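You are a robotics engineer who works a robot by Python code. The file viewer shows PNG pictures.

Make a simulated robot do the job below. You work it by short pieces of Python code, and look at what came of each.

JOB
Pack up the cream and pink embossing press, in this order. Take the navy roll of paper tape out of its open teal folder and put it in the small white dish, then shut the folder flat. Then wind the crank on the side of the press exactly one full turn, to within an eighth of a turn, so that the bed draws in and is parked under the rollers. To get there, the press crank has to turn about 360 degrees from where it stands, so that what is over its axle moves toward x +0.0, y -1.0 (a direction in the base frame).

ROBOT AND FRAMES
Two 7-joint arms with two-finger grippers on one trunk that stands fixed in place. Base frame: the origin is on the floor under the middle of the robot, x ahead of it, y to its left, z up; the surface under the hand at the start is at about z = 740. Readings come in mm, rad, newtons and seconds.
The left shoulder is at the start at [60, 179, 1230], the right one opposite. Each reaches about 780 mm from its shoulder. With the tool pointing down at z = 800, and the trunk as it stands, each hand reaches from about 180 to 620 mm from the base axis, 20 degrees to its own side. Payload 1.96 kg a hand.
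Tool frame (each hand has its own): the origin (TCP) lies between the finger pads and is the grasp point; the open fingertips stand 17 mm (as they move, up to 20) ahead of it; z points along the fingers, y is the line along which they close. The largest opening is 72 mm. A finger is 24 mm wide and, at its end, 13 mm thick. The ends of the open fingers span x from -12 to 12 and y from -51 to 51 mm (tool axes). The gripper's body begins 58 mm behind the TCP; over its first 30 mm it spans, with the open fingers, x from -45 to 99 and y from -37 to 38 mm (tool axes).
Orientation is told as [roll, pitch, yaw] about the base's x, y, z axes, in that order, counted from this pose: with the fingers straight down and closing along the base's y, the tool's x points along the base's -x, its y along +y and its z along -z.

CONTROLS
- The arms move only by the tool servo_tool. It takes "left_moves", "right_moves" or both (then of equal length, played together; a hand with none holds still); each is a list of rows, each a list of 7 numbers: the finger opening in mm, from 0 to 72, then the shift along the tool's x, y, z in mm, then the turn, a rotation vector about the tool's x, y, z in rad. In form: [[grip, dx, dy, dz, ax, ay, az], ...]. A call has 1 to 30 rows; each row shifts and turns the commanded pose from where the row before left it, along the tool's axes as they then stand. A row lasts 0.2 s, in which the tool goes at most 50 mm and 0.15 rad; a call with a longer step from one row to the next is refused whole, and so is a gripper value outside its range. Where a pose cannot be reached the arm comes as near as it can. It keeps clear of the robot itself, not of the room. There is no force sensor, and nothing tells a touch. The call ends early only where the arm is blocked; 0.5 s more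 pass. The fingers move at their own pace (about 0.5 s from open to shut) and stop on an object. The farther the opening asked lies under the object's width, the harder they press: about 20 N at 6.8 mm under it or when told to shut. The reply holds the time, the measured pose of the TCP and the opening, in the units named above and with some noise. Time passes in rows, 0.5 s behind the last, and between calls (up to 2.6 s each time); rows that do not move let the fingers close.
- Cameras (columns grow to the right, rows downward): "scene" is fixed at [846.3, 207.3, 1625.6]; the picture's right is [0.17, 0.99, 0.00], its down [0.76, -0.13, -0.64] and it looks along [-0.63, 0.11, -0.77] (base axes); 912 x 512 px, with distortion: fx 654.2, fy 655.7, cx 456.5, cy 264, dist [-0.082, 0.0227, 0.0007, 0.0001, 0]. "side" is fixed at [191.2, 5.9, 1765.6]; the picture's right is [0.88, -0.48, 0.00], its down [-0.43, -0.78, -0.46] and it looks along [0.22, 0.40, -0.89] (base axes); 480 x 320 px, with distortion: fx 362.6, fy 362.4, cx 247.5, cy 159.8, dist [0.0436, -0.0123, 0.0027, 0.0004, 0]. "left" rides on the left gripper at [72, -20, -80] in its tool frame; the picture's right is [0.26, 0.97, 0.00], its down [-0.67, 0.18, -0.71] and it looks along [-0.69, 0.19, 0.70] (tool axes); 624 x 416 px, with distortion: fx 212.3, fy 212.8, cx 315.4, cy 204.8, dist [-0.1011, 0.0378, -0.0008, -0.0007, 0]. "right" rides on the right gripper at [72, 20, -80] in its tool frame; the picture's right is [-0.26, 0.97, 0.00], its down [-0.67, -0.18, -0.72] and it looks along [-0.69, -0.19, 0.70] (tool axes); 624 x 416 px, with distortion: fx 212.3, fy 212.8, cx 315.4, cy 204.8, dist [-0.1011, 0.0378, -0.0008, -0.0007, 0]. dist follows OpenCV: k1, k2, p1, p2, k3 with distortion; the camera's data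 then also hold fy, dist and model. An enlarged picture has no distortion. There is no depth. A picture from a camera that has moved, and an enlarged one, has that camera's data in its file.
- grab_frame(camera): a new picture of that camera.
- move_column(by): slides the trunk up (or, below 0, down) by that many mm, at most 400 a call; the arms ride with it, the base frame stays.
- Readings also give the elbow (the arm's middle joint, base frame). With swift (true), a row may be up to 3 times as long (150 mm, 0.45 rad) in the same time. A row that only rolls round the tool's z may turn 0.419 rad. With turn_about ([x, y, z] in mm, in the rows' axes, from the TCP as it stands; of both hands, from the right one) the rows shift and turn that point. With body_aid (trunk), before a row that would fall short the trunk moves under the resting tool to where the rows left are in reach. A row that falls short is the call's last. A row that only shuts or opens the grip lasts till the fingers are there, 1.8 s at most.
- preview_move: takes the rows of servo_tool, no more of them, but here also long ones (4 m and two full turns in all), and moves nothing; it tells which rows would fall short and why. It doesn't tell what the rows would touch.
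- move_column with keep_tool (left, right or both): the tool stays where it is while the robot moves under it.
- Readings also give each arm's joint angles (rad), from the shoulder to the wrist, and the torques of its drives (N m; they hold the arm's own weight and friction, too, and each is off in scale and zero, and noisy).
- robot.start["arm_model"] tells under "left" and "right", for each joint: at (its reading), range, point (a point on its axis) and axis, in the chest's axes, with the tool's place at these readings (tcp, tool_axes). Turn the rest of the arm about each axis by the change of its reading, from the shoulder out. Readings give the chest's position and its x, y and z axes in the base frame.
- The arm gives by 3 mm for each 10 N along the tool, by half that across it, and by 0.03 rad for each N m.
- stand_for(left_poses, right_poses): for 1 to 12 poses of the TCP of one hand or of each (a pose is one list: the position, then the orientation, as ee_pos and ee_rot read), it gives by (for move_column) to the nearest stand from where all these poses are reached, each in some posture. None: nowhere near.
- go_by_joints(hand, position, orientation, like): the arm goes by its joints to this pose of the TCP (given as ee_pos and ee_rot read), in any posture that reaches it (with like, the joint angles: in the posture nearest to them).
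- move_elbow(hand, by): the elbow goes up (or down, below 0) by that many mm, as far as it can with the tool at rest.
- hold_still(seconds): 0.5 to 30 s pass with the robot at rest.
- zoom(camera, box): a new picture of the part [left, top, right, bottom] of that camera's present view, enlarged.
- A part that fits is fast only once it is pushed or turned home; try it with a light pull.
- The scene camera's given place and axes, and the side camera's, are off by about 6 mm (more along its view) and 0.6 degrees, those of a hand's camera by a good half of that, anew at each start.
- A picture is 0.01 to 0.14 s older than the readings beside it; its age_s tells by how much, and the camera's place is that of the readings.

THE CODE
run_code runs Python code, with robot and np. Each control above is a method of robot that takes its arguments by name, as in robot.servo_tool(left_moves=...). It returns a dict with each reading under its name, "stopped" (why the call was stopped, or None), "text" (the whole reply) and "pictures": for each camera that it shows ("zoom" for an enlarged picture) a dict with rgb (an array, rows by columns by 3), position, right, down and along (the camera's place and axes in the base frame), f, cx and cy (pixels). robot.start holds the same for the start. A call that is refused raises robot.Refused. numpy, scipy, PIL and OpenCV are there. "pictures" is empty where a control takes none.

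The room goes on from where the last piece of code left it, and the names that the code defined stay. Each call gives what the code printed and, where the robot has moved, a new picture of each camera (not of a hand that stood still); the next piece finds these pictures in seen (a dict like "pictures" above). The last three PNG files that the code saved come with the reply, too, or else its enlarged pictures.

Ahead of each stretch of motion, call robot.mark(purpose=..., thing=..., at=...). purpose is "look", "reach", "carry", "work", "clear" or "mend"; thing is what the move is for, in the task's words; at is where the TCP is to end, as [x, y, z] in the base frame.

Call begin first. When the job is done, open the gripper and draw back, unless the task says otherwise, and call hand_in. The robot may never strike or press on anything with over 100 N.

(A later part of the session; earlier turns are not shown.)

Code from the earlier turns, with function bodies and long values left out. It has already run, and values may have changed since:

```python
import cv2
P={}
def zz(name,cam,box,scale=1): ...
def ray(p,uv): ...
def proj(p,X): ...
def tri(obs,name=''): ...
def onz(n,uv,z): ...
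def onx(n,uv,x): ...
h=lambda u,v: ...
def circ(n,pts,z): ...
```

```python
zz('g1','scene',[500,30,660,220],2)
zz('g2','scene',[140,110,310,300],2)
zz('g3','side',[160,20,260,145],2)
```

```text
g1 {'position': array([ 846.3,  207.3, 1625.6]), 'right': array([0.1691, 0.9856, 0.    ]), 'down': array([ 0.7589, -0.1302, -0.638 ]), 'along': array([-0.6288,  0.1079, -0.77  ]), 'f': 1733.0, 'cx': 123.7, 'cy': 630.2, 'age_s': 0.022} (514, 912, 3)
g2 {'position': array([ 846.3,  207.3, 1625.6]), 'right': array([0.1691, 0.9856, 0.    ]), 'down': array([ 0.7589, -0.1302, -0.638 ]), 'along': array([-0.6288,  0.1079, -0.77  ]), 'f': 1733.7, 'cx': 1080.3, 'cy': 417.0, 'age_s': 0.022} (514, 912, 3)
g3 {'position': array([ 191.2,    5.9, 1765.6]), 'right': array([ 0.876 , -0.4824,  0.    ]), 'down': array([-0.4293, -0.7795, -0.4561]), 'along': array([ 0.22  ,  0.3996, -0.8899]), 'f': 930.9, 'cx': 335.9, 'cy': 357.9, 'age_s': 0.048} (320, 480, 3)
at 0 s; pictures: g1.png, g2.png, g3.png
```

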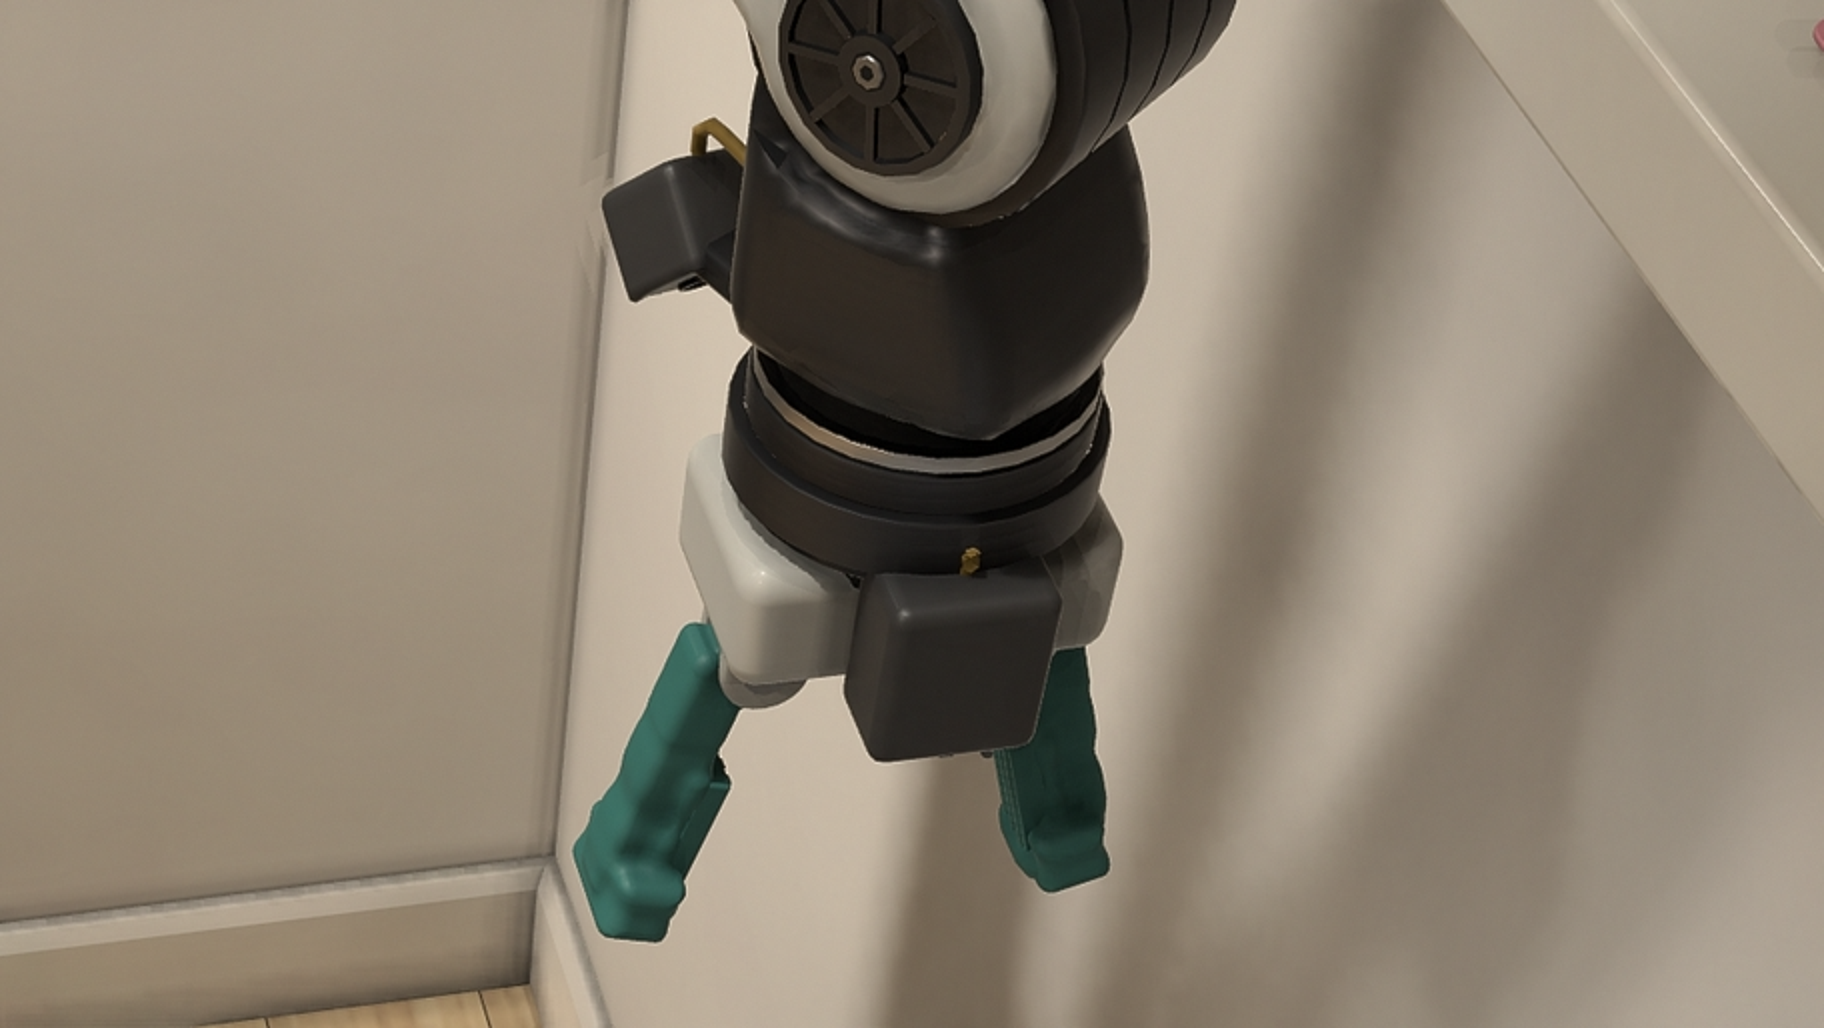

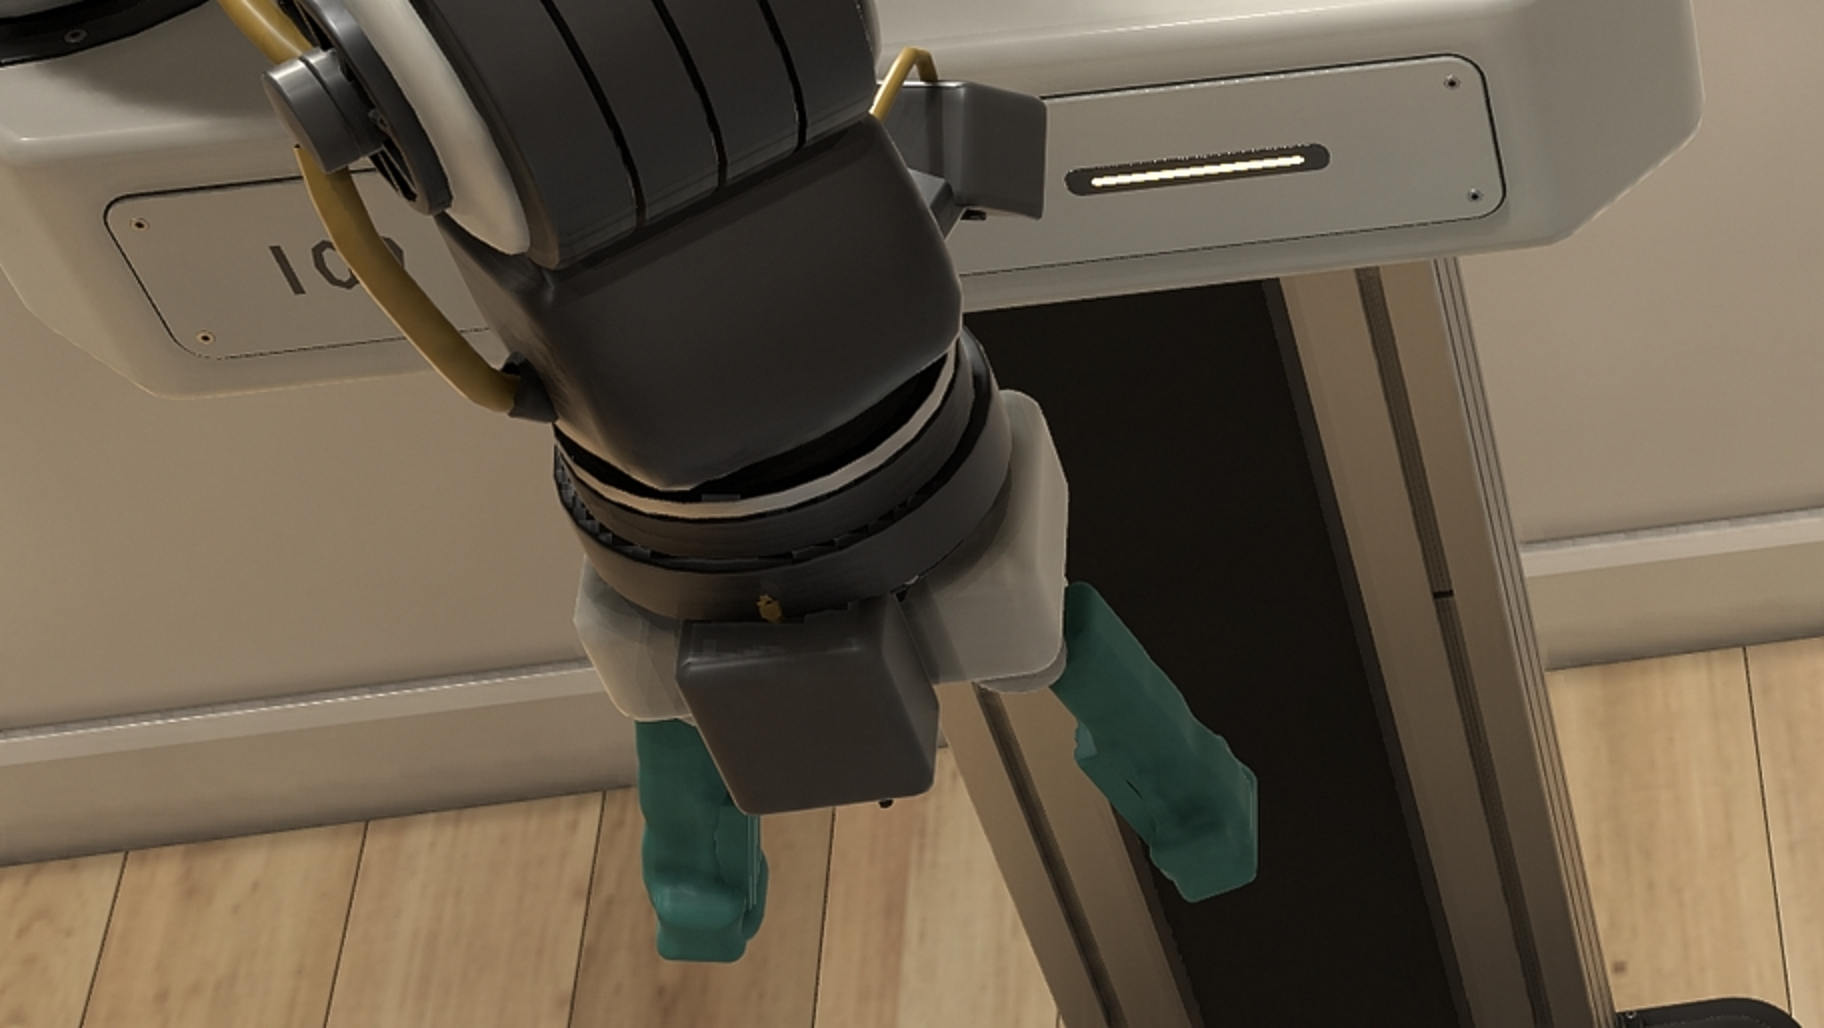

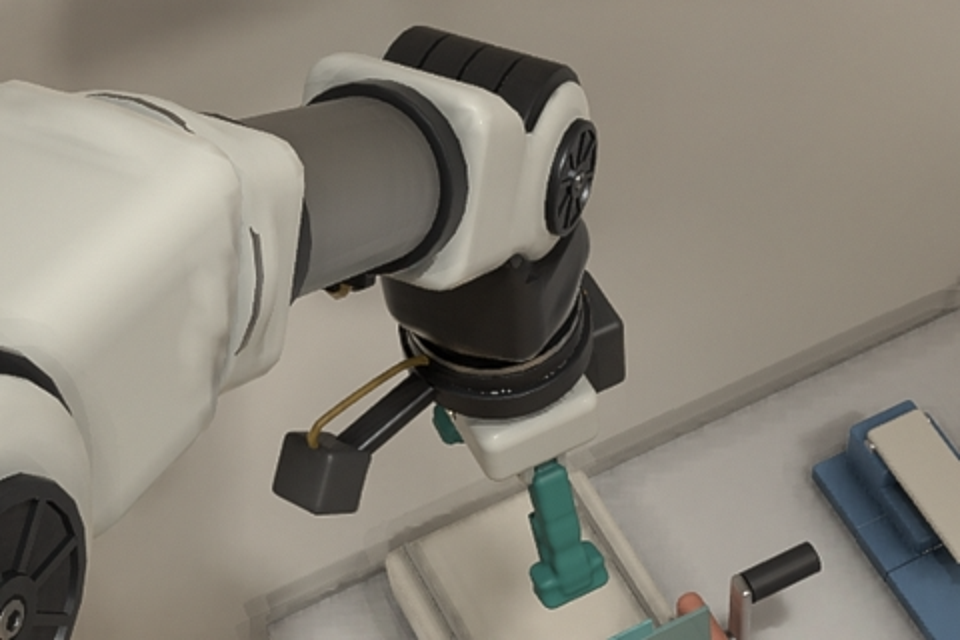

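```python
from scipy.spatial.transform import Rotation as Rot
from scipy.optimize import least_squares
T0=np.array(robot.start['left_ee_pos'])
print('box',[ (onx('g1',h(*p),T0[0]+44)-T0).round(0) for p in [(900,612),(1060,590),(875,760),(1035,740)]])
print('body',[ (onx('g1',h(*p),T0[0]+20)-T0).round(0) for p in [(760,580),(760,683),(1120,545),(1100,640)]])
print('finger', [ (onx('g1',h(*p),T0[0]+7)-T0).round(0) for p in [(605,935),(665,940),(1050,890),(1108,875),(725,780),(700,630),(1085,650)]])
AM=robot.start['arm_model']
R0=np.diag([-1.,1,-1])
def rpy2R(r): return Rot.from_euler('xyz',r).as_matrix()@R0
def R2rpy(R): return Rot.from_matrix(R@R0.T).as_euler('xyz')
def rotm(a,t):
    a=np.array(a)/np.linalg.norm(a);K=np.array([[0,-a[2],a[1]],[a[2],0,-a[0]],[-a[1],a[0],0]])
    return np.eye(3)+np.sin(t)*K+(1-np.cos(t))*K@K
CH=np.array(robot.start['chest position']);CA=np.array(robot.start['chest axes']).T
def fk(q,dz=0,side='left',full=False):
    m=AM[side];R=np.eye(3);t=np.zeros(3);pts=[]
    for i in range(7):
        p=np.array(m['point'][i]);pts.append(R@p+t)
        Ri=rotm(m['axis'][i],q[i]-m['at'][i])
        t=R@(p-Ri@p)+t;R=R@Ri
    X=CA@(R@np.array(m['tcp'])+t)+CH+[0,0,dz];RR=CA@R@np.array(m['tool_axes']).T
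    if full: return X,RR,np.array(pts)@CA.T+CH+[0,0,dz]
    return X,RR
q0=np.array(robot.start['left_joint angles'])
print(fk(q0,full=True))
LIM=np.array(AM['left']['range'])
def ik(X,R,qs,dz=0,w=0.02,marg=0.03):
    def f(q):
        x,r=fk(q,dz)
        return np.r_[(x-X),200*Rot.from_matrix(r@R.T).as_rotvec(),w*(q-qs)]
    lo,hi=LIM[:,0]+marg,LIM[:,1]-marg
    s=least_squares(f,np.clip(qs,lo+1e-4,hi-1e-4),bounds=(lo,hi),max_nfev=60)
    return s.x,np.linalg.norm(s.fun[:3]),np.linalg.norm(s.fun[3:6])/200
for yaw in (0,np.pi):
  for a in (0,0.3):
    poses=[[520,458+58*np.sin(t),823+58*np.cos(t),a,0,0] for t in np.arange(8)*np.pi/4]
    poses=[list(map(float,p[:3]))+list(map(float,R2rpy(rotm([1,0,0],a)@rotm([0,0,1],yaw)@R0))) for p in poses]
    try:
        print(yaw,a,robot.stand_for(left_poses=poses)['text'])
    except Exception as e: print(e)
```

```text
box [array([ 44., -12.,  94.]), array([44., 17., 94.]), array([ 44., -12.,  58.]), array([44., 19., 59.])]
body [array([ 20., -30.,  84.]), array([ 20., -27.,  59.]), array([20., 39., 83.]), array([20., 40., 60.])]
finger [array([  7., -48., -18.]), array([  7., -35., -22.]), array([  7.,  49., -21.]), array([  7.,  61., -18.]), array([  7., -27.,  22.]), array([  7., -36.,  62.]), array([ 7., 44., 46.])]
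(array([ 344.640642  ,  414.5906479 , 1131.42845979]), array([[-1.00000216e+00, -2.23967511e-04,  1.58737199e-03],
       [-2.27925953e-04,  1.00000180e+00,  1.05981362e-03],
       [-1.58815126e-03,  1.05879526e-03, -1.00000392e+00]]), array([[  60.36098   ,  178.18084   , 1130.00558   ],
       [  60.30096083,  178.20078239, 1230.00598   ],
       [  76.19223286,  190.50495801, 1308.47143124],
       [ 138.77749505,  240.65816583, 1483.03295664],
       [ 215.60946632,  305.29972937, 1449.25700946],
       [ 344.35578732,  414.42982792, 1319.4291597 ],
       [ 344.41292557,  414.47796863, 1249.42893772]]))
0 0 by: None
0 0.3 by: -200.0
3.141592653589793 0 by: None
3.141592653589793 0.3 by: -200.0
at 0 s; pictures: scene, side
```

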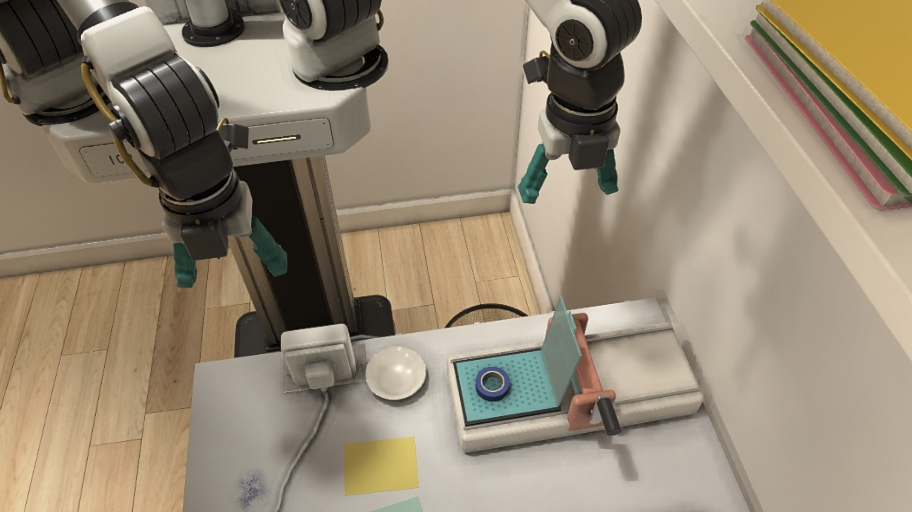

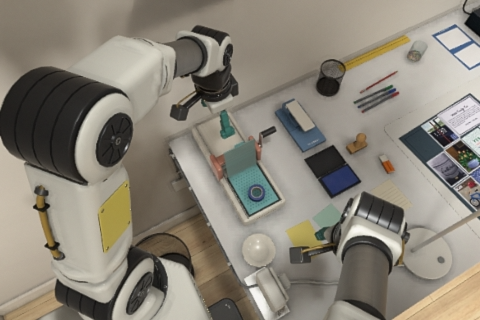

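```python
def Rc(a,b=0,yaw=np.pi):
    return rotm([1,0,0],a)@rotm([0,1,0],b)@rotm([0,0,1],yaw)@R0
print(Rc(0.3).round(2))
import time
t0=time.time()
for name,qs in (('normal',np.array([0.6,1.1,0,0.8,0,0.9,2.4])),('flipA',np.array([0.6,1.1,0,0.8,2.6,-1.2,0])),('flipB',np.array([0.6,1.1,0,0.8,-2.6,-1.2,0]))):
  for dz in (-50,-100,-150,-200,-250):
    row=[]
    for th in np.arange(8)*45:
        t=np.radians(th)
        C=np.array([520,458-58*np.sin(t),815+58*np.cos(t)])
        res=None
        for ad in range(-10,45,5):
            R=Rc(np.radians(ad));X=C-8*R[:,2]
            q,e,er=ik(X,R,qs,dz)
            if e<0.5 and er<0.005: res=ad;break
        row.append(res)
    print(name,dz,row,q.round(2))
print(time.time()-t0)
```

```text
[[ 1.   -0.    0.  ]
 [-0.   -0.96  0.3 ]
 [-0.   -0.3  -0.96]]
normal -50 [0, -5, -10, -5, 5, 10, 10, 5] [ 0.55  1.38 -0.07  0.78  0.    0.93  2.58]
normal -100 [5, 0, -5, -5, 0, 5, 10, 10] [ 0.5   1.2  -0.12  0.98 -0.05  0.88  2.63]
normal -150 [10, 5, -5, -5, 0, 10, 10, 15] [ 0.43  1.05 -0.18  1.09 -0.1   0.87  2.69]
normal -200 [20, 10, 5, 0, 5, 10, 15, 20] [ 0.38  0.93 -0.21  1.17 -0.17  0.89  2.75]
normal -250 [25, 20, 10, 5, 10, 15, 20, 25] [ 0.25  0.85 -0.38  1.2  -0.13  0.92  2.73]
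flipA -50 [-10, -10, -10, -10, 0, 10, 5, -5] [ 0.72  1.59  0.39  0.42  2.8  -1.22 -0.58]
flipA -100 [-10, -10, -10, -10, -10, 0, 0, -10] [ 0.74  1.54  0.44  0.35  2.83 -1.39 -0.62]
flipA -150 [-10, -10, -10, -10, -10, -5, -5, -10] [ 0.78  1.38  0.48  0.52  2.8  -1.4  -0.58]
flipA -200 [-10, -10, -10, -10, -10, -10, -5, -10] [ 0.79  1.29  0.51  0.53  2.8  -1.48 -0.56]
flipA -250 [-10, -10, -10, -10, -10, -10, -5, -10] [ 0.77  1.26  0.51  0.42  2.8  -1.61 -0.57]
flipB -50 [-10, -10, -10, -10, 0, 10, 5, -5] [ 0.56  1.58 -0.32  0.42 -2.73 -1.22 -0.73]
flipB -100 [-10, -10, -10, -10, -10, 0, 0, -10] [ 0.61  1.53 -0.25  0.35 -2.74 -1.39 -0.73]
flipB -150 [-10, -10, -10, -10, -10, -5, -5, -10] [ 0.58  1.36 -0.3   0.52 -2.71 -1.41 -0.76]
flipB -200 [-10, -10, -10, -10, -10, -10, -5, -10] [ 0.57  1.27 -0.31  0.53 -2.71 -1.49 -0.75]
flipB -250 [-10, -10, -10, -10, -10, -10, -5, -10] [ 0.59  1.24 -0.29  0.42 -2.74 -1.62 -0.71]
73.79415321350098
at 0 s; pictures: none, as the robot has not moved
```

```python
zz('s4','scene',[265,310,435,410])
zz('d4','side',[225,230,325,320],2)
zz('d5','side',[250,85,370,185],2)
```

```text
s4 {'position': array([ 846.3,  207.3, 1625.6]), 'right': array([0.1691, 0.9856, 0.    ]), 'down': array([ 0.7589, -0.1302, -0.638 ]), 'along': array([-0.6288,  0.1079, -0.77  ]), 'f': 3319.8, 'cx': 1001.5, 'cy': -232.9, 'age_s': 0.022} (514, 912, 3)
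d4 {'position': array([ 191.2,    5.9, 1765.6]), 'right': array([ 0.876 , -0.4824,  0.    ]), 'down': array([-0.4293, -0.7795, -0.4561]), 'along': array([ 0.22  ,  0.3996, -0.8899]), 'f': 1308.3, 'cx': 141.3, 'cy': -251.9, 'age_s': 0.048} (320, 480, 3)
d5 {'position': array([ 191.2,    5.9, 1765.6]), 'right': array([ 0.876 , -0.4824,  0.    ]), 'down': array([-0.4293, -0.7795, -0.4561]), 'along': array([ 0.22  ,  0.3996, -0.8899]), 'f': 1160.7, 'cx': 40.9, 'cy': 239.3, 'age_s': 0.048} (320, 480, 3)
at 0 s; pictures: s4.png, d4.png, d5.png
```

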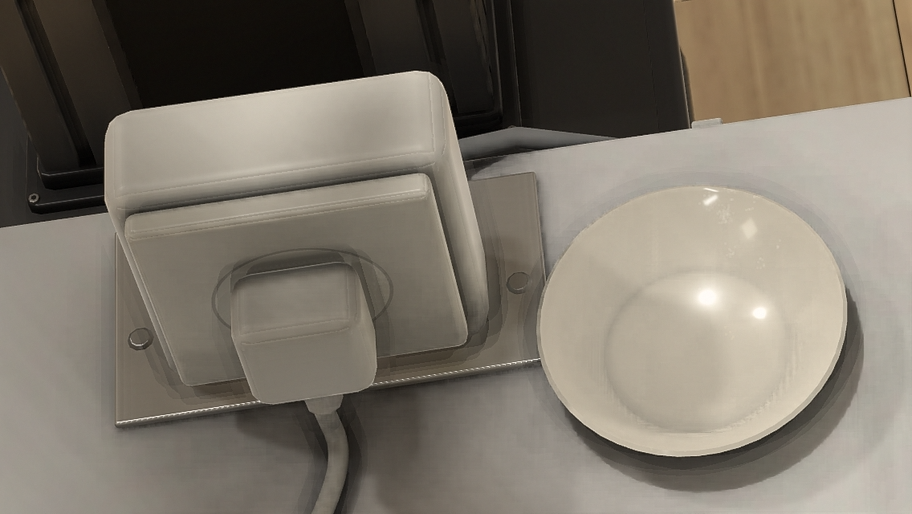

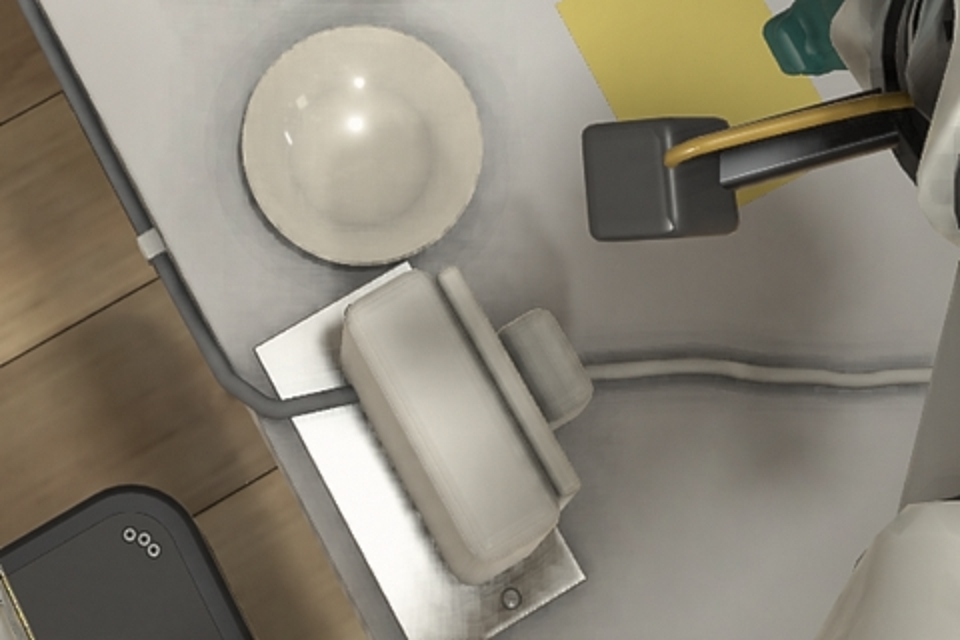

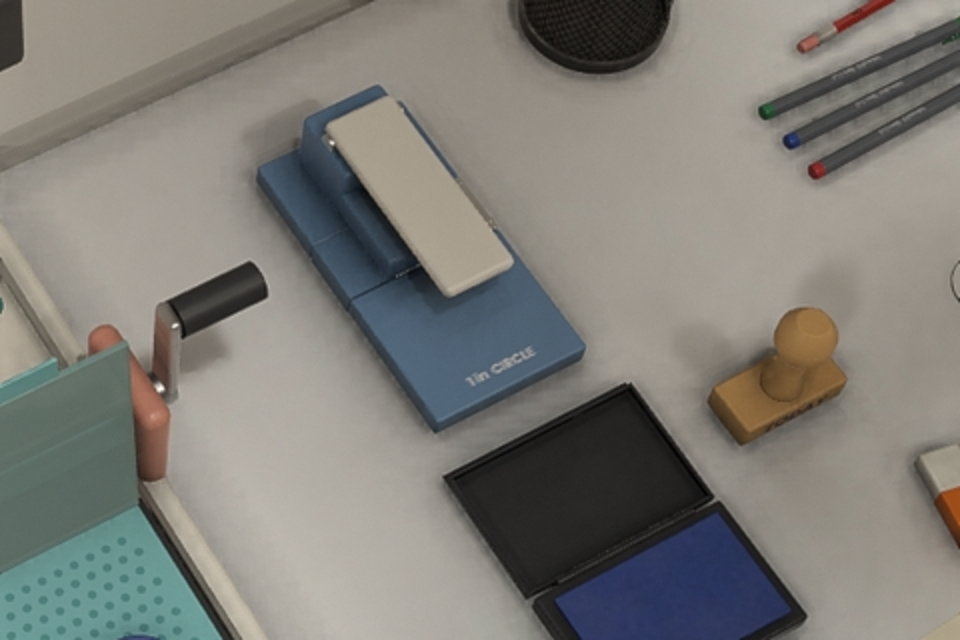

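```python
zz('l5','left',[265,145,360,220],2)
zz('r5','right',[465,50,624,170],2)
```

```text
l5 {'position': array([ 271.9,  396.5, 1207.5]), 'right': array([-0.2609,  0.9654, -0.001 ]), 'down': array([0.6753, 0.1832, 0.7144]), 'along': array([ 0.6899,  0.1857, -0.6997]), 'f': 1161.0, 'cx': 328.0, 'cy': 330.4, 'age_s': 0.016} (414, 624, 3)
r5 {'position': array([ 327.6,   72.7, 1209.5]), 'right': array([ 2.628e-01,  9.649e-01, -6.000e-04]), 'down': array([ 0.6743, -0.1832,  0.7154]), 'along': array([ 0.6901, -0.1884, -0.6987]), 'f': 677.6, 'cx': -449.3, 'cy': 527.4, 'age_s': 0.035} (414, 624, 3)
at 0 s; pictures: l5.png, r5.png
```

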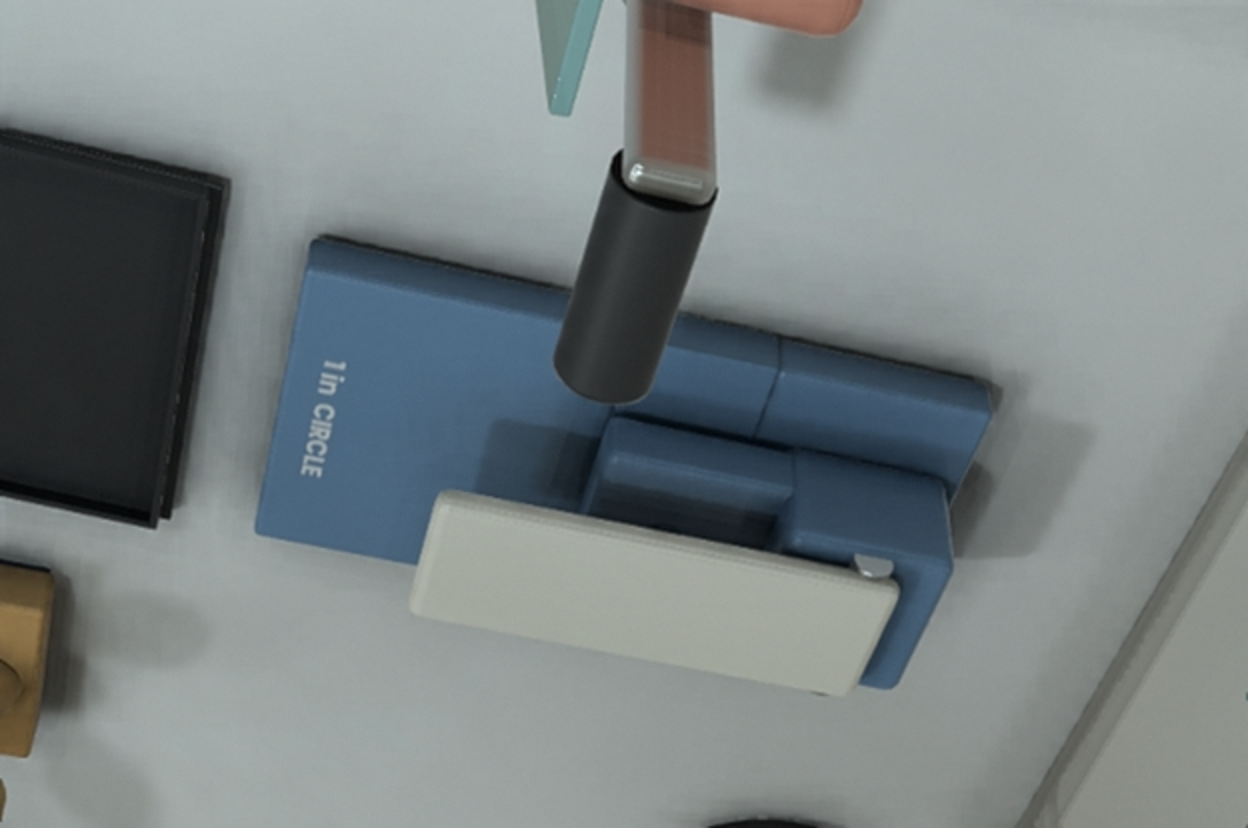

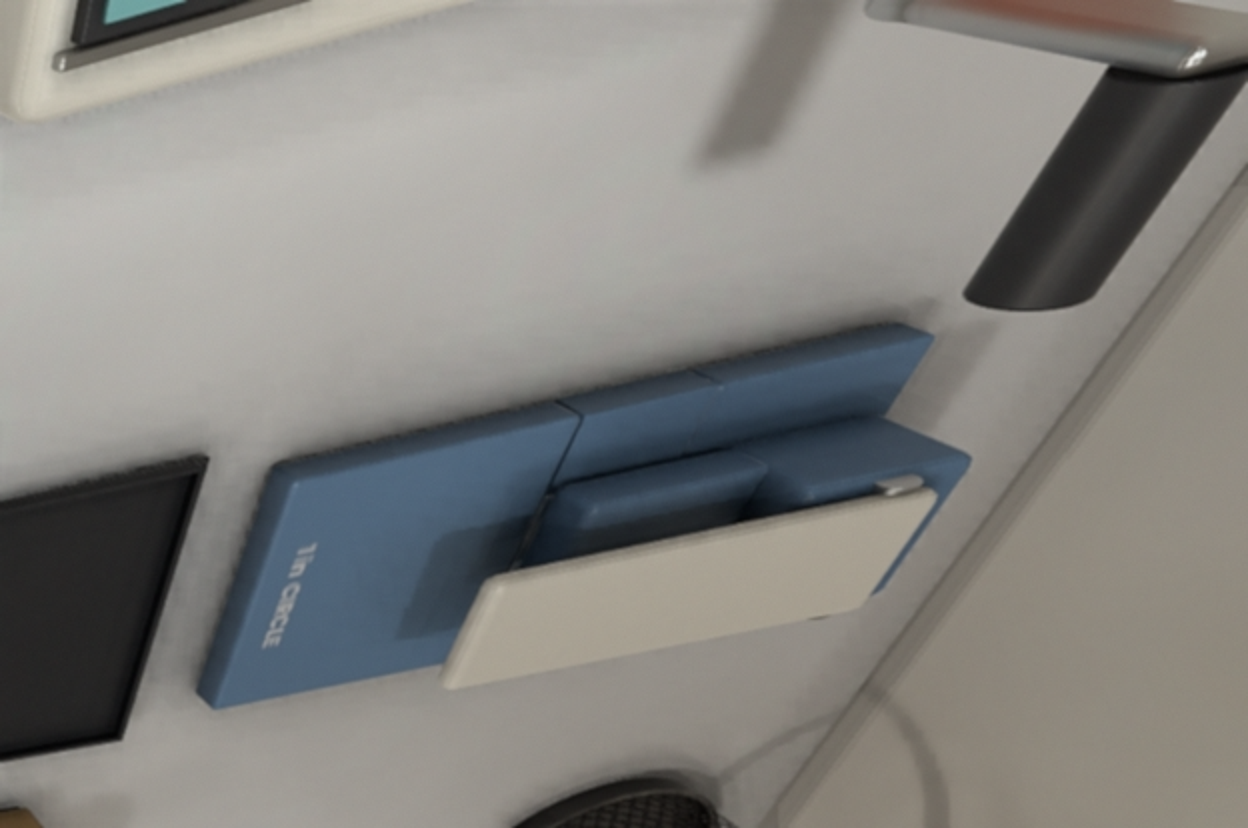

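```python
tri([('d5',h(448,295)),('l5',h(443,495)),('r5',h(492,580))],'lever front near')
tri([('d5',h(326,126)),('l5',h(898,585)),('r5',h(934,492))],'lever back near')
tri([('s4',(425,176)),('d4',h(450,270))],'socket plate top +y')
tri([('s4',(425,75)),('d4',h(352,312))],'socket top back +y')
tri([('s4',(355,322)),('d4',h(545,315))],'plug top +y')
tri([('s3',(445,110)),('d3',h(432,270)),('l5',h(635,170)),('r5',h(1195,55))],'arm top corner')
tri([('s3',(587,438)),('d3',h(632,163)),('l5',h(603,370)),('r5',h(1030,288))],'handle end')
print(onx('r5',h(866,8),486),onx('r5',h(1195,55),484))
def chain(poses,q,dz):
    for X,R in poses:
        q,e,er=ik(np.array(X,float),R,q,dz,w=1.0)
        print(np.round(X),q.round(2),round(e,1),round(er,3),fk(q,dz,full=True)[2][3].round(0))
    return q
Hg=np.array([401,417.7,798])
def lidp(th,a,yaw,r=133,back=0):
    t=np.radians(th);R=Rc(np.radians(a),0,yaw)
    return Hg+r*np.array([0,-np.cos(t),np.sin(t)])-back*R[:,2],R
for dz in (0,-100):
  for ys in ((0,0,0),(1.7,2.6,np.pi)):
    print(dz,ys)
    chain([([380,370,980],Rc(0,0,ys[0]/2)),([401,334,824],Rc(0,0,ys[0])),([333,200,780],Rc(0,0,ys[1])),([380,350,950],Rc(0,0,ys[2])),lidp(96,0,ys[2],141),lidp(50,20,ys[2],141),lidp(10,35,ys[2],141,10)],q0,dz)
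```

```text
lever front near [634.3 441.7 802.1] [[0.4, 0.9, 0.6], [1.7, -0.4, 1.4], [-2.0, -0.5, -2.0]]
lever back near [633.6 553.6 804.6] [[0.3, 0.3, 0.3], [2.6, 0.0, 2.3], [-3.0, -0.3, -2.7]]
socket plate top +y [325.2 132.3 841.6] [[0.5, -1.8, -0.2], [-0.5, 1.8, 0.2]]
socket top back +y [289.2 135.4 839.5] [[0.1, -0.5, -0.1], [-0.1, 0.5, 0.1]]
plug top +y [350.8 107.1 812.4] [[0.6, -2.1, -0.1], [-0.6, 2.1, 0.1]]
arm top corner [484.1 451.5 882.5] [[-1.3, -1.6, 0.1], [1.6, 0.9, 1.0], [1.5, 2.0, 1.3], [-1.8, -1.3, -2.4]]
handle end [531.1 457.6 875.8] [[-1.4, -1.5, 0.1], [1.3, 1.4, 1.2], [1.2, 1.7, 1.3], [-1.2, -1.5, -2.5]]
[486.         447.29946454 821.7136756 ] [484.         448.24176302 888.81916074]
0 (0, 0, 0)
[380 370 980] [ 0.52  0.65 -0.02  1.99  0.03  0.51 -0.56] 0.0 0.0 [ 225.  273. 1425.]
[401 334 824] [ 0.41  1.16 -0.02  1.72  0.07  0.26 -0.49] 0.0 0.0 [ 300.  283. 1306.]
[333 200 780] [ 0.11  1.25  0.02  1.98  0.25 -0.09 -0.35] 0.0 0.0 [ 326.  206. 1283.]
[380 350 950] [ 0.42  0.72 -0.08  2.    0.14  0.42 -0.6 ] 0.0 0.0 [ 246.  263. 1410.]
[401. 432. 938.] [ 0.57  0.89 -0.08  1.7   0.12  0.56 -0.73] 0.0 0.0 [ 253.  306. 1374.]
[401. 327. 906.] [-0.22  0.98 -0.49  1.97  0.22  0.23 -0.28] 0.0 0.0 [ 299.  141. 1355.]
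[401. 273. 831.] [-0.69  1.43 -0.64  1.79  0.34  0.29  0.14] 0.0 0.0 [ 283.   22. 1239.]
0 (1.7, 2.6, 3.141592653589793)
[380 370 980] [ 0.35  0.66 -0.22  1.99  0.27  0.52  0.1 ] 0.0 0.0 [ 238.  250. 1423.]
[401 334 824] [ 0.23  1.18 -0.21  1.72  0.69  0.31  0.72] 0.0 0.0 [ 314.  245. 1301.]
[333 200 780] [ 0.3   1.27  0.18  1.98  1.04 -0.2   1.32] 0.0 0.0 [ 318.  252. 1278.]
[380 350 950] [ 0.04  0.8  -0.5   2.    0.75  0.53  2.06] 0.0 0.0 [ 275.  203. 1396.]
[401. 432. 938.] [ 0.22  0.97 -0.51  1.7   0.72  0.66  2.  ] 0.0 0.0 [ 291.  248. 1357.]
[401. 327. 906.] [-0.38  1.07 -0.66  1.97  0.81  0.3   2.38] 0.0 0.0 [ 300.  104. 1336.]
[401. 273. 831.] [-0.82  1.54 -0.76  1.79  0.84  0.38  2.9 ] 0.0 0.0 [ 263.   -3. 1212.]
-100 (0, 0, 0)
[380 370 980] [ 0.54  0.37 -0.    2.    0.    0.77 -0.54] 0.0 0.0 [ 172.  245. 1369.]
[401 334 824] [ 0.42  0.83 -0.01  1.92  0.02  0.4  -0.44] 0.0 0.0 [ 263.  269. 1288.]
[333 200 780] [ 0.07  0.86 -0.01  2.24  0.18  0.04 -0.26] 0.0 0.0 [ 287.  194. 1280.]
[380 350 950] [ 0.35  0.43 -0.15  2.05  0.1   0.67 -0.57] 0.0 0.0 [ 192.  233. 1362.]
[401. 432. 938.] [ 0.52  0.62 -0.15  1.76  0.13  0.76 -0.73] 0.0 0.0 [ 219.  275. 1329.]
[401. 327. 906.] [-0.26  0.64 -0.55  2.09 -0.06  0.42 -0.13] 0.0 0.0 [ 243.  148. 1330.]
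[401. 273. 831.] [-0.7   1.07 -0.69  2.02  0.01  0.35  0.26] 0.0 0.0 [ 265.   34. 1237.]
-100 (1.7, 2.6, 3.141592653589793)
[380 370 980] [ 0.4   0.38 -0.16  2.    0.08  0.77  0.24] 0.0 0.0 [ 179.  234. 1369.]
[401 334 824] [ 0.21  0.85 -0.25  1.92  0.45  0.43  0.91] 0.0 0.0 [ 278.  232. 1284.]
[333 200 780] [-0.01  0.86 -0.08  2.24  1.04  0.07  1.52] 0.0 0.0 [ 288.  179. 1279.]
[380 350 950] [-0.18  0.55 -0.76  2.05  0.56  0.75  2.21] 0.0 0.0 [ 225.  172. 1347.]
[401. 432. 938.] [ 0.09  0.75 -0.7   1.76  0.62  0.86  2.07] 0.0 0.0 [ 261.  218. 1309.]
[401. 327. 906.] [-0.57  0.82 -0.91  2.09  0.6   0.49  2.47] 0.0 0.0 [ 254.   86. 1298.]
[401. 273. 831.] [-0.89  1.24 -0.89  2.02  0.68  0.43  2.86] 0.0 0.0 [ 246.   -9. 1196.]
at 0 s; pictures: none, as the robot has not moved
```

```python
def rows_from(start,poses,grips):
    X,R=start;rows=[]
    if np.isscalar(grips): grips=[grips]*len(poses)
    for (X2,R2),g in zip(poses,grips):
        d=R.T@(np.array(X2,float)-X);w=Rot.from_matrix(R.T@R2).as_rotvec()
        rows.append([float(g)]+[float(v) for v in d]+[float(v) for v in w]);X,R=np.array(X2,float),R2
    return rows
def meas(r): return np.array(r['left_ee_pos'],float),rpy2R(r['left_ee_rot'])
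cur=meas(robot.start)
D=np.radians
def wristinfo(X,R,dz):
    S=np.array([60.3,178.2,1230+dz]);W=X-188*R[:,2];v=W-S;d=np.linalg.norm(v)
    if d>587: return d,9
    aw=np.arccos((315**2+d*d-272.3**2)/(2*315*d))
    return d,np.arccos(v@R[:,2]/d)-aw
for b in (0,4,7):
  for dz in (-80,-110,-140):
    out=[]
    for th in range(0,360,45):
        t=D(th);C=np.array([521,458-58*np.sin(t),816+58*np.cos(t)])
        for ad in range(0,45,2):
            R=Rc(D(ad),D(b));d,j6=wristinfo(C-11*R[:,2],R,dz)
            if d<568 and j6<0.90: break
        out.append(ad)
    print(b,dz,out)
print(Rc(0,D(5))[:,2])
```

```text
0 -80 [12, 6, 0, 2, 8, 14, 16, 16]
0 -110 [16, 10, 4, 2, 8, 14, 18, 18]
0 -140 [20, 14, 6, 4, 8, 14, 20, 22]
4 -80 [22, 16, 10, 10, 16, 24, 26, 26]
4 -110 [26, 22, 14, 12, 16, 22, 26, 28]
4 -140 [32, 28, 18, 14, 18, 24, 28, 30]
7 -80 [34, 30, 22, 22, 30, 44, 38, 36]
7 -110 [40, 42, 28, 24, 28, 36, 38, 40]
7 -140 [44, 44, 44, 26, 28, 36, 40, 44]
[-0.08715574  0.         -0.9961947 ]
at 0 s; pictures: none, as the robot has not moved
```

```python
HUB=np.array([521,458,816.]);RAD=58
def crank_pose(th,s=12,hub=None,rad=None,x=None):
    hub=HUB if hub is None else hub; rad=RAD if rad is None else rad
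    t=D(th);C=hub+rad*np.array([0,-np.sin(t),np.cos(t)])
    a=16+5*np.cos(D(th-330))
    b=3.5*np.exp(-((th-168)/50)**2)
    R=Rc(D(a),D(b));return C-s*R[:,2],R
for dz in (-80,-100,-120):
    poses=[([380,370,980],Rc(0,0,.85)),([401,334,824],Rc(0,0,1.7)),([333,200,860],Rc(0,0,2.5)),([333,200,780],Rc(0,0,2.5)),([380,350,980],Rc(0,0,np.pi)),lidp(96,0,np.pi,141),lidp(50,15,np.pi,141),lidp(10,25,np.pi,141,10),([450,330,900],Rc(D(22)))]
    poses+=[crank_pose(t) for t in range(0,361,18)]
    poses=[(np.array(X)-[0,0,dz],R) for X,R in poses]
    r=robot.preview_move(left_moves=rows_from(cur,poses,30))
    print(dz,r['text']);print([k for k in r])
for t in range(0,361,30):
    X,R=crank_pose(t);print(t,X.round(),np.round(wristinfo(X,R,-100),2))
```

```text
-80 left hand would fall short: row 8, 9 (row 8: the arm would meet the other arm; short by 24.0 mm and 0.035 rad; another posture of the arm reaches the last pose; with body_aid the robot looks for a place from which the rows are in reach)
['stopped', 'text', 'left hand would fall short', 'pictures']
-100 left hand would fall short: row 8 (row 8: the arm would meet the other arm; short by 22.0 mm and 0.035 rad; another posture of the arm reaches the last pose; with body_aid the robot looks for a place from which the rows are in reach)
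['stopped', 'text', 'left hand would fall short', 'pictures']
-120 left hand would fall short: row 8 (row 8: the arm would meet the other arm; short by 36.0 mm and 0.07 rad; another posture of the arm reaches the last pose; with body_aid the robot looks for a place from which the rows are in reach)
['stopped', 'text', 'left hand would fall short', 'pictures']
0 [521. 454. 885.] [511.04   0.82]
30 [521. 425. 878.] [502.83   0.81]
60 [521. 404. 857.] [501.38   0.79]
90 [521. 397. 828.] [508.12   0.78]
120 [521. 405. 799.] [523.62   0.8 ]
150 [522. 427. 778.] [543.85   0.87]
180 [522. 456. 770.] [558.08   0.92]
210 [521. 484. 777.] [561.6    0.91]
240 [521. 505. 799.] [558.53   0.88]
270 [521. 512. 827.] [550.58   0.86]
300 [521. 504. 856.] [538.18   0.84]
330 [521. 483. 877.] [523.84   0.83]
360 [521. 454. 885.] [511.04   0.82]
at 0 s; pictures: scene, side
```

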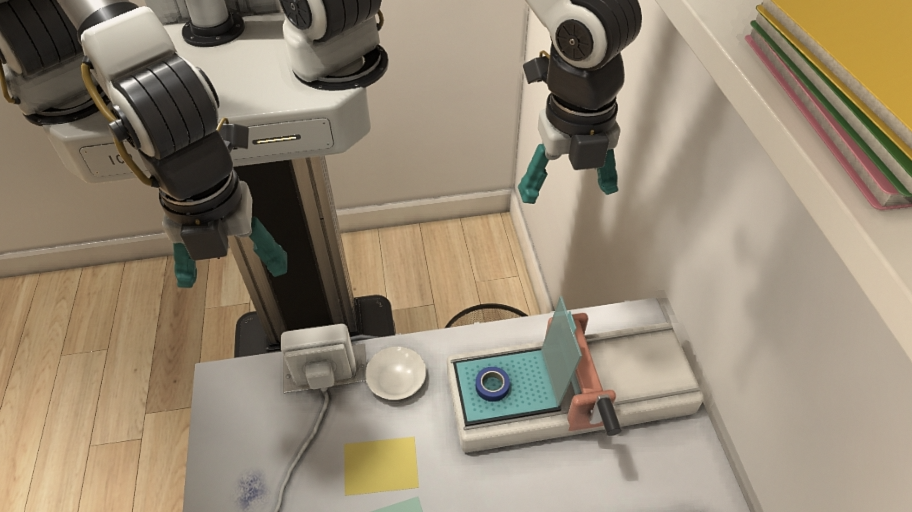

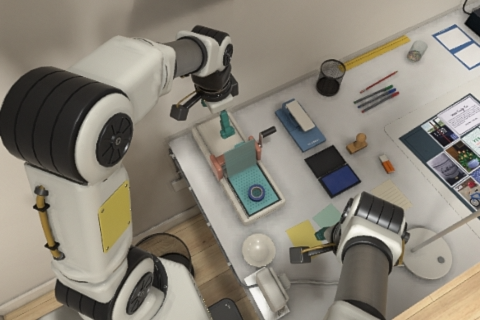

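```python
dz=-100
for aend in (12,16,20):
  for yw in (np.pi,):
    poses=[([380,370,980],Rc(0,0,.85)),([401,334,824],Rc(0,0,1.7)),([333,200,860],Rc(0,0,2.5)),([333,200,780],Rc(0,0,2.5)),([380,350,980],Rc(0,0,np.pi)),lidp(96,0,np.pi,141),lidp(50,aend*.6,np.pi,141),lidp(20,aend,np.pi,141,5),([401,265,815],Rc(D(aend))),([450,330,900],Rc(D(20)))]
    poses+=[crank_pose(t) for t in range(0,361,20)]
    poses=[(np.array(X)-[0,0,dz],R) for X,R in poses]
    r=robot.preview_move(left_moves=rows_from(cur,poses,30))
    print(aend,r['text'])
```

```text
12 every row is in reach
16 every row is in reach
20 left hand would fall short: row 9 (row 9: the arm would meet the other arm; short by 10.0 mm and 0.0 rad; another posture of the arm reaches the last pose; with body_aid the robot looks for a place from which the rows are in reach)
at 0 s; pictures: scene, side
```

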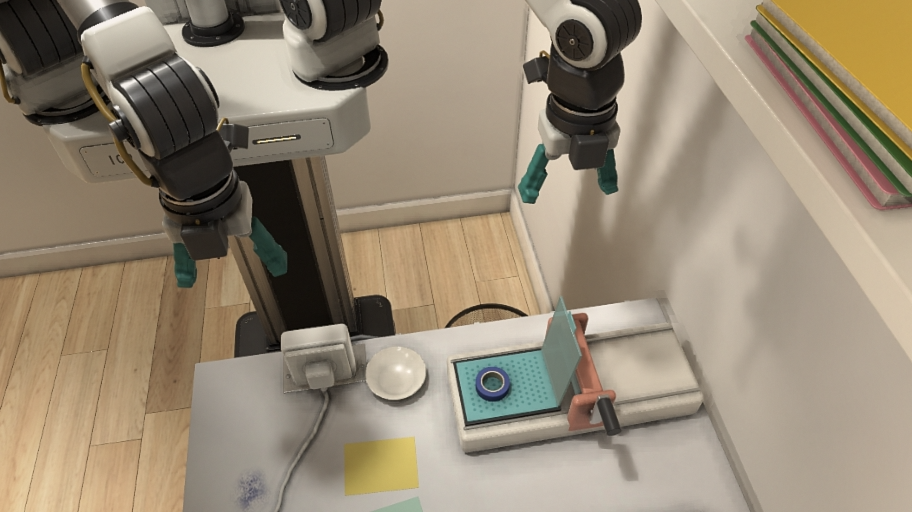

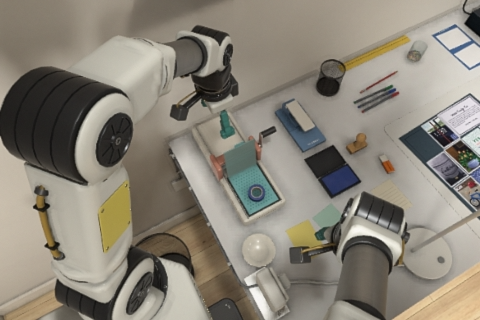

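```python
from scipy.spatial.transform import Slerp
from scipy.interpolate import CubicSpline, PchipInterpolator
def path(start,way,n,ease=True):
    # smooth path through waypoints [(X,R,frac)]
    ts=[0]+[w[2] for w in way]
    Xs=np.array([start[0]]+[np.array(w[0],float) for w in way])
    sp=PchipInterpolator(ts,Xs,axis=0)
    sl=Slerp(ts,Rot.from_matrix([start[1]]+[w[1] for w in way]))
    out=[]
    for i in range(1,n+1):
        u=i/n
        if ease: u=0.7*u+0.3*(0.5-0.5*np.cos(np.pi*u))
        u=min(u,1.0)
        out.append((sp(u),sl(u).as_matrix()))
    return out
def go(poses,grips,**kw):
    global cur,last
    rows=rows_from(cur,poses,grips)
    print('max step',max(np.linalg.norm(r[1:4]) for r in rows).round(1),max(np.linalg.norm(r[4:]) for r in rows).round(3),len(rows))
    r=robot.servo_tool(left_moves=rows,**kw);last=r
    cur=(np.array(poses[-1][0],float),poses[-1][1])
    m=meas(r)
    print(r['text'])
    print('err',(m[0]-cur[0]).round(1),Rot.from_matrix(m[1]@cur[1].T).as_rotvec().round(3))
    return r
robot.mark(purpose='reach',thing='navy roll of paper tape',at=[401,334,824])
r=robot.move_column(by=-100)
print(r['text'])
cur=meas(r)
ps=path(cur,[([388,350,975],Rc(0,0,0.85),0.54),([401,334,868],Rc(0,0,np.pi/2),1)],13)
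r=go(ps,68)
```

```text
time: 1.8
left_ee_pos: [345.7, 415.7, 1029.9]
left_ee_rot: [-0.001, 0.001, -0.003]
left_width: 72.0
left_joint angles: [0.66, 0.257, -0.037, 1.976, 0.012, 0.909, -0.703]
left_joint torques: [0.5, -13.44, -0.21, -5.35, -0.02, 0.01, -0.04]
left_elbow: [142.1, 242.4, 1383.9]
right_ee_pos: [398.5, 52.8, 1029.0]
right_ee_rot: [0.0, 0.001, 0.001]
right_width: 72.1
right_joint angles: [-0.618, 0.384, -0.023, 1.803, 0.01, 0.956, 0.592]
right_joint torques: [-0.61, -9.21, -0.55, -6.7, -0.23, -0.06, -0.27]
right_elbow: [171.6, -99.9, 1370.2]
trunk travel left (down, up): [-675.0, 315.0]
chest position: [0.9, 1.2, 1132.0]
chest axes: [[1.0, 0.0, -0.0013], [0.0, 1.0, -0.0012], [0.0013, 0.0012, 1.0]]
max step 19.6 0.142 13
time: 5.8
left_ee_pos: [399.7, 331.9, 869.0]
left_ee_rot: [-0.005, 0.0, 1.571]
left_width: 68.2
left_joint angles: [0.253, 0.686, -0.19, 1.99, 0.264, 0.482, 0.937]
left_joint torques: [0.54, -17.03, -1.57, -3.18, -0.02, 0.05, 0.1]
left_elbow: [248.4, 232.2, 1320.7]
right_ee_pos: [398.4, 52.8, 1028.7]
right_ee_rot: [0.0, 0.001, 0.001]
right_width: 72.1
right_joint angles: [-0.62, 0.382, -0.023, 1.805, 0.009, 0.955, 0.592]
right_joint torques: [-0.49, -9.65, -0.46, -6.44, -0.21, 0.08, -0.34]
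right_elbow: [171.6, -99.9, 1370.2]
left joints allow a turn about the tool's z of: [4.887, -2.618]
trunk travel left (down, up): [-675.0, 315.0]
chest position: [1.3, 1.0, 1131.9]
chest axes: [[1.0, 0.0, -0.0017], [0.0, 1.0, -0.001], [0.0017, 0.001, 1.0]]
err [-1.3 -2.1  1. ] [ 0.    -0.005  0.   ]
at 6 s; pictures: scene, right, left, side
```

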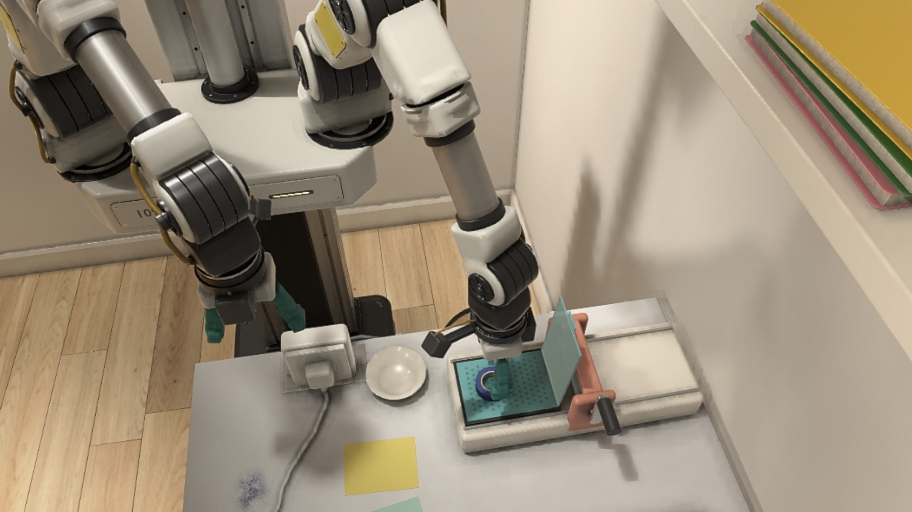

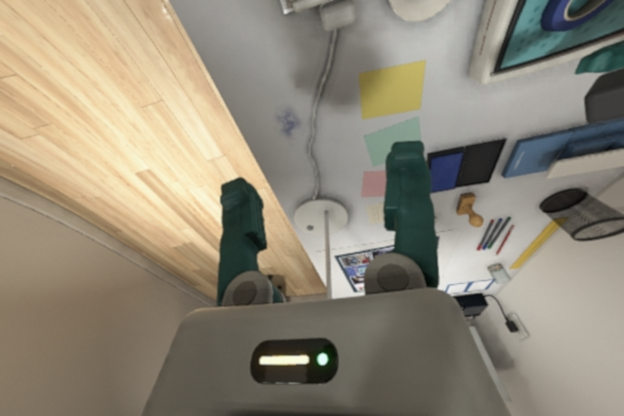

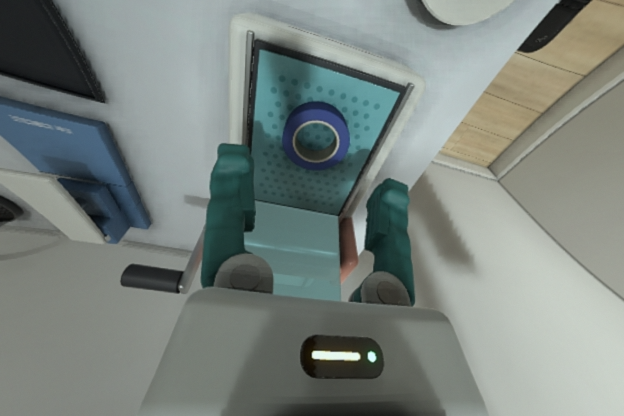

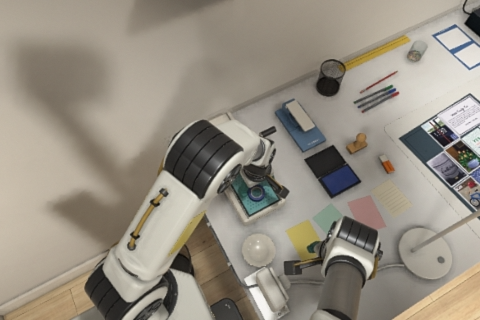

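```python
P['L2']=seen['left']
zz('m1','left',[225,10,425,220],2)
zz('m2','left',[110,190,250,310],2)
zz('m3','scene',[440,310,560,420],2)
```

```text
m1 {'position': array([417.7, 261.3, 948.9]), 'right': array([-0.9651, -0.2616, -0.0044]), 'down': array([-0.1857,  0.6728,  0.7162]), 'along': array([-0.1843,  0.692 , -0.6979]), 'f': 392.9, 'cx': 292.2, 'cy': 385.0, 'age_s': 0.016} (414, 624, 3)
m2 {'position': array([417.7, 261.3, 948.9]), 'right': array([-0.9651, -0.2616, -0.0044]), 'down': array([-0.1857,  0.6728,  0.7162]), 'along': array([-0.1843,  0.692 , -0.6979]), 'f': 684.7, 'cx': 773.1, 'cy': 50.2, 'age_s': 0.016} (414, 624, 3)
m3 {'position': array([ 846.3,  207.3, 1625.6]), 'right': array([0.1691, 0.9856, 0.    ]), 'down': array([ 0.7589, -0.1302, -0.638 ]), 'along': array([-0.6288,  0.1079, -0.77  ]), 'f': 3037.7, 'cx': 252.5, 'cy': -213.2, 'age_s': 0.022} (514, 912, 3)
at 6 s; pictures: m1.png, m2.png, m3.png
```

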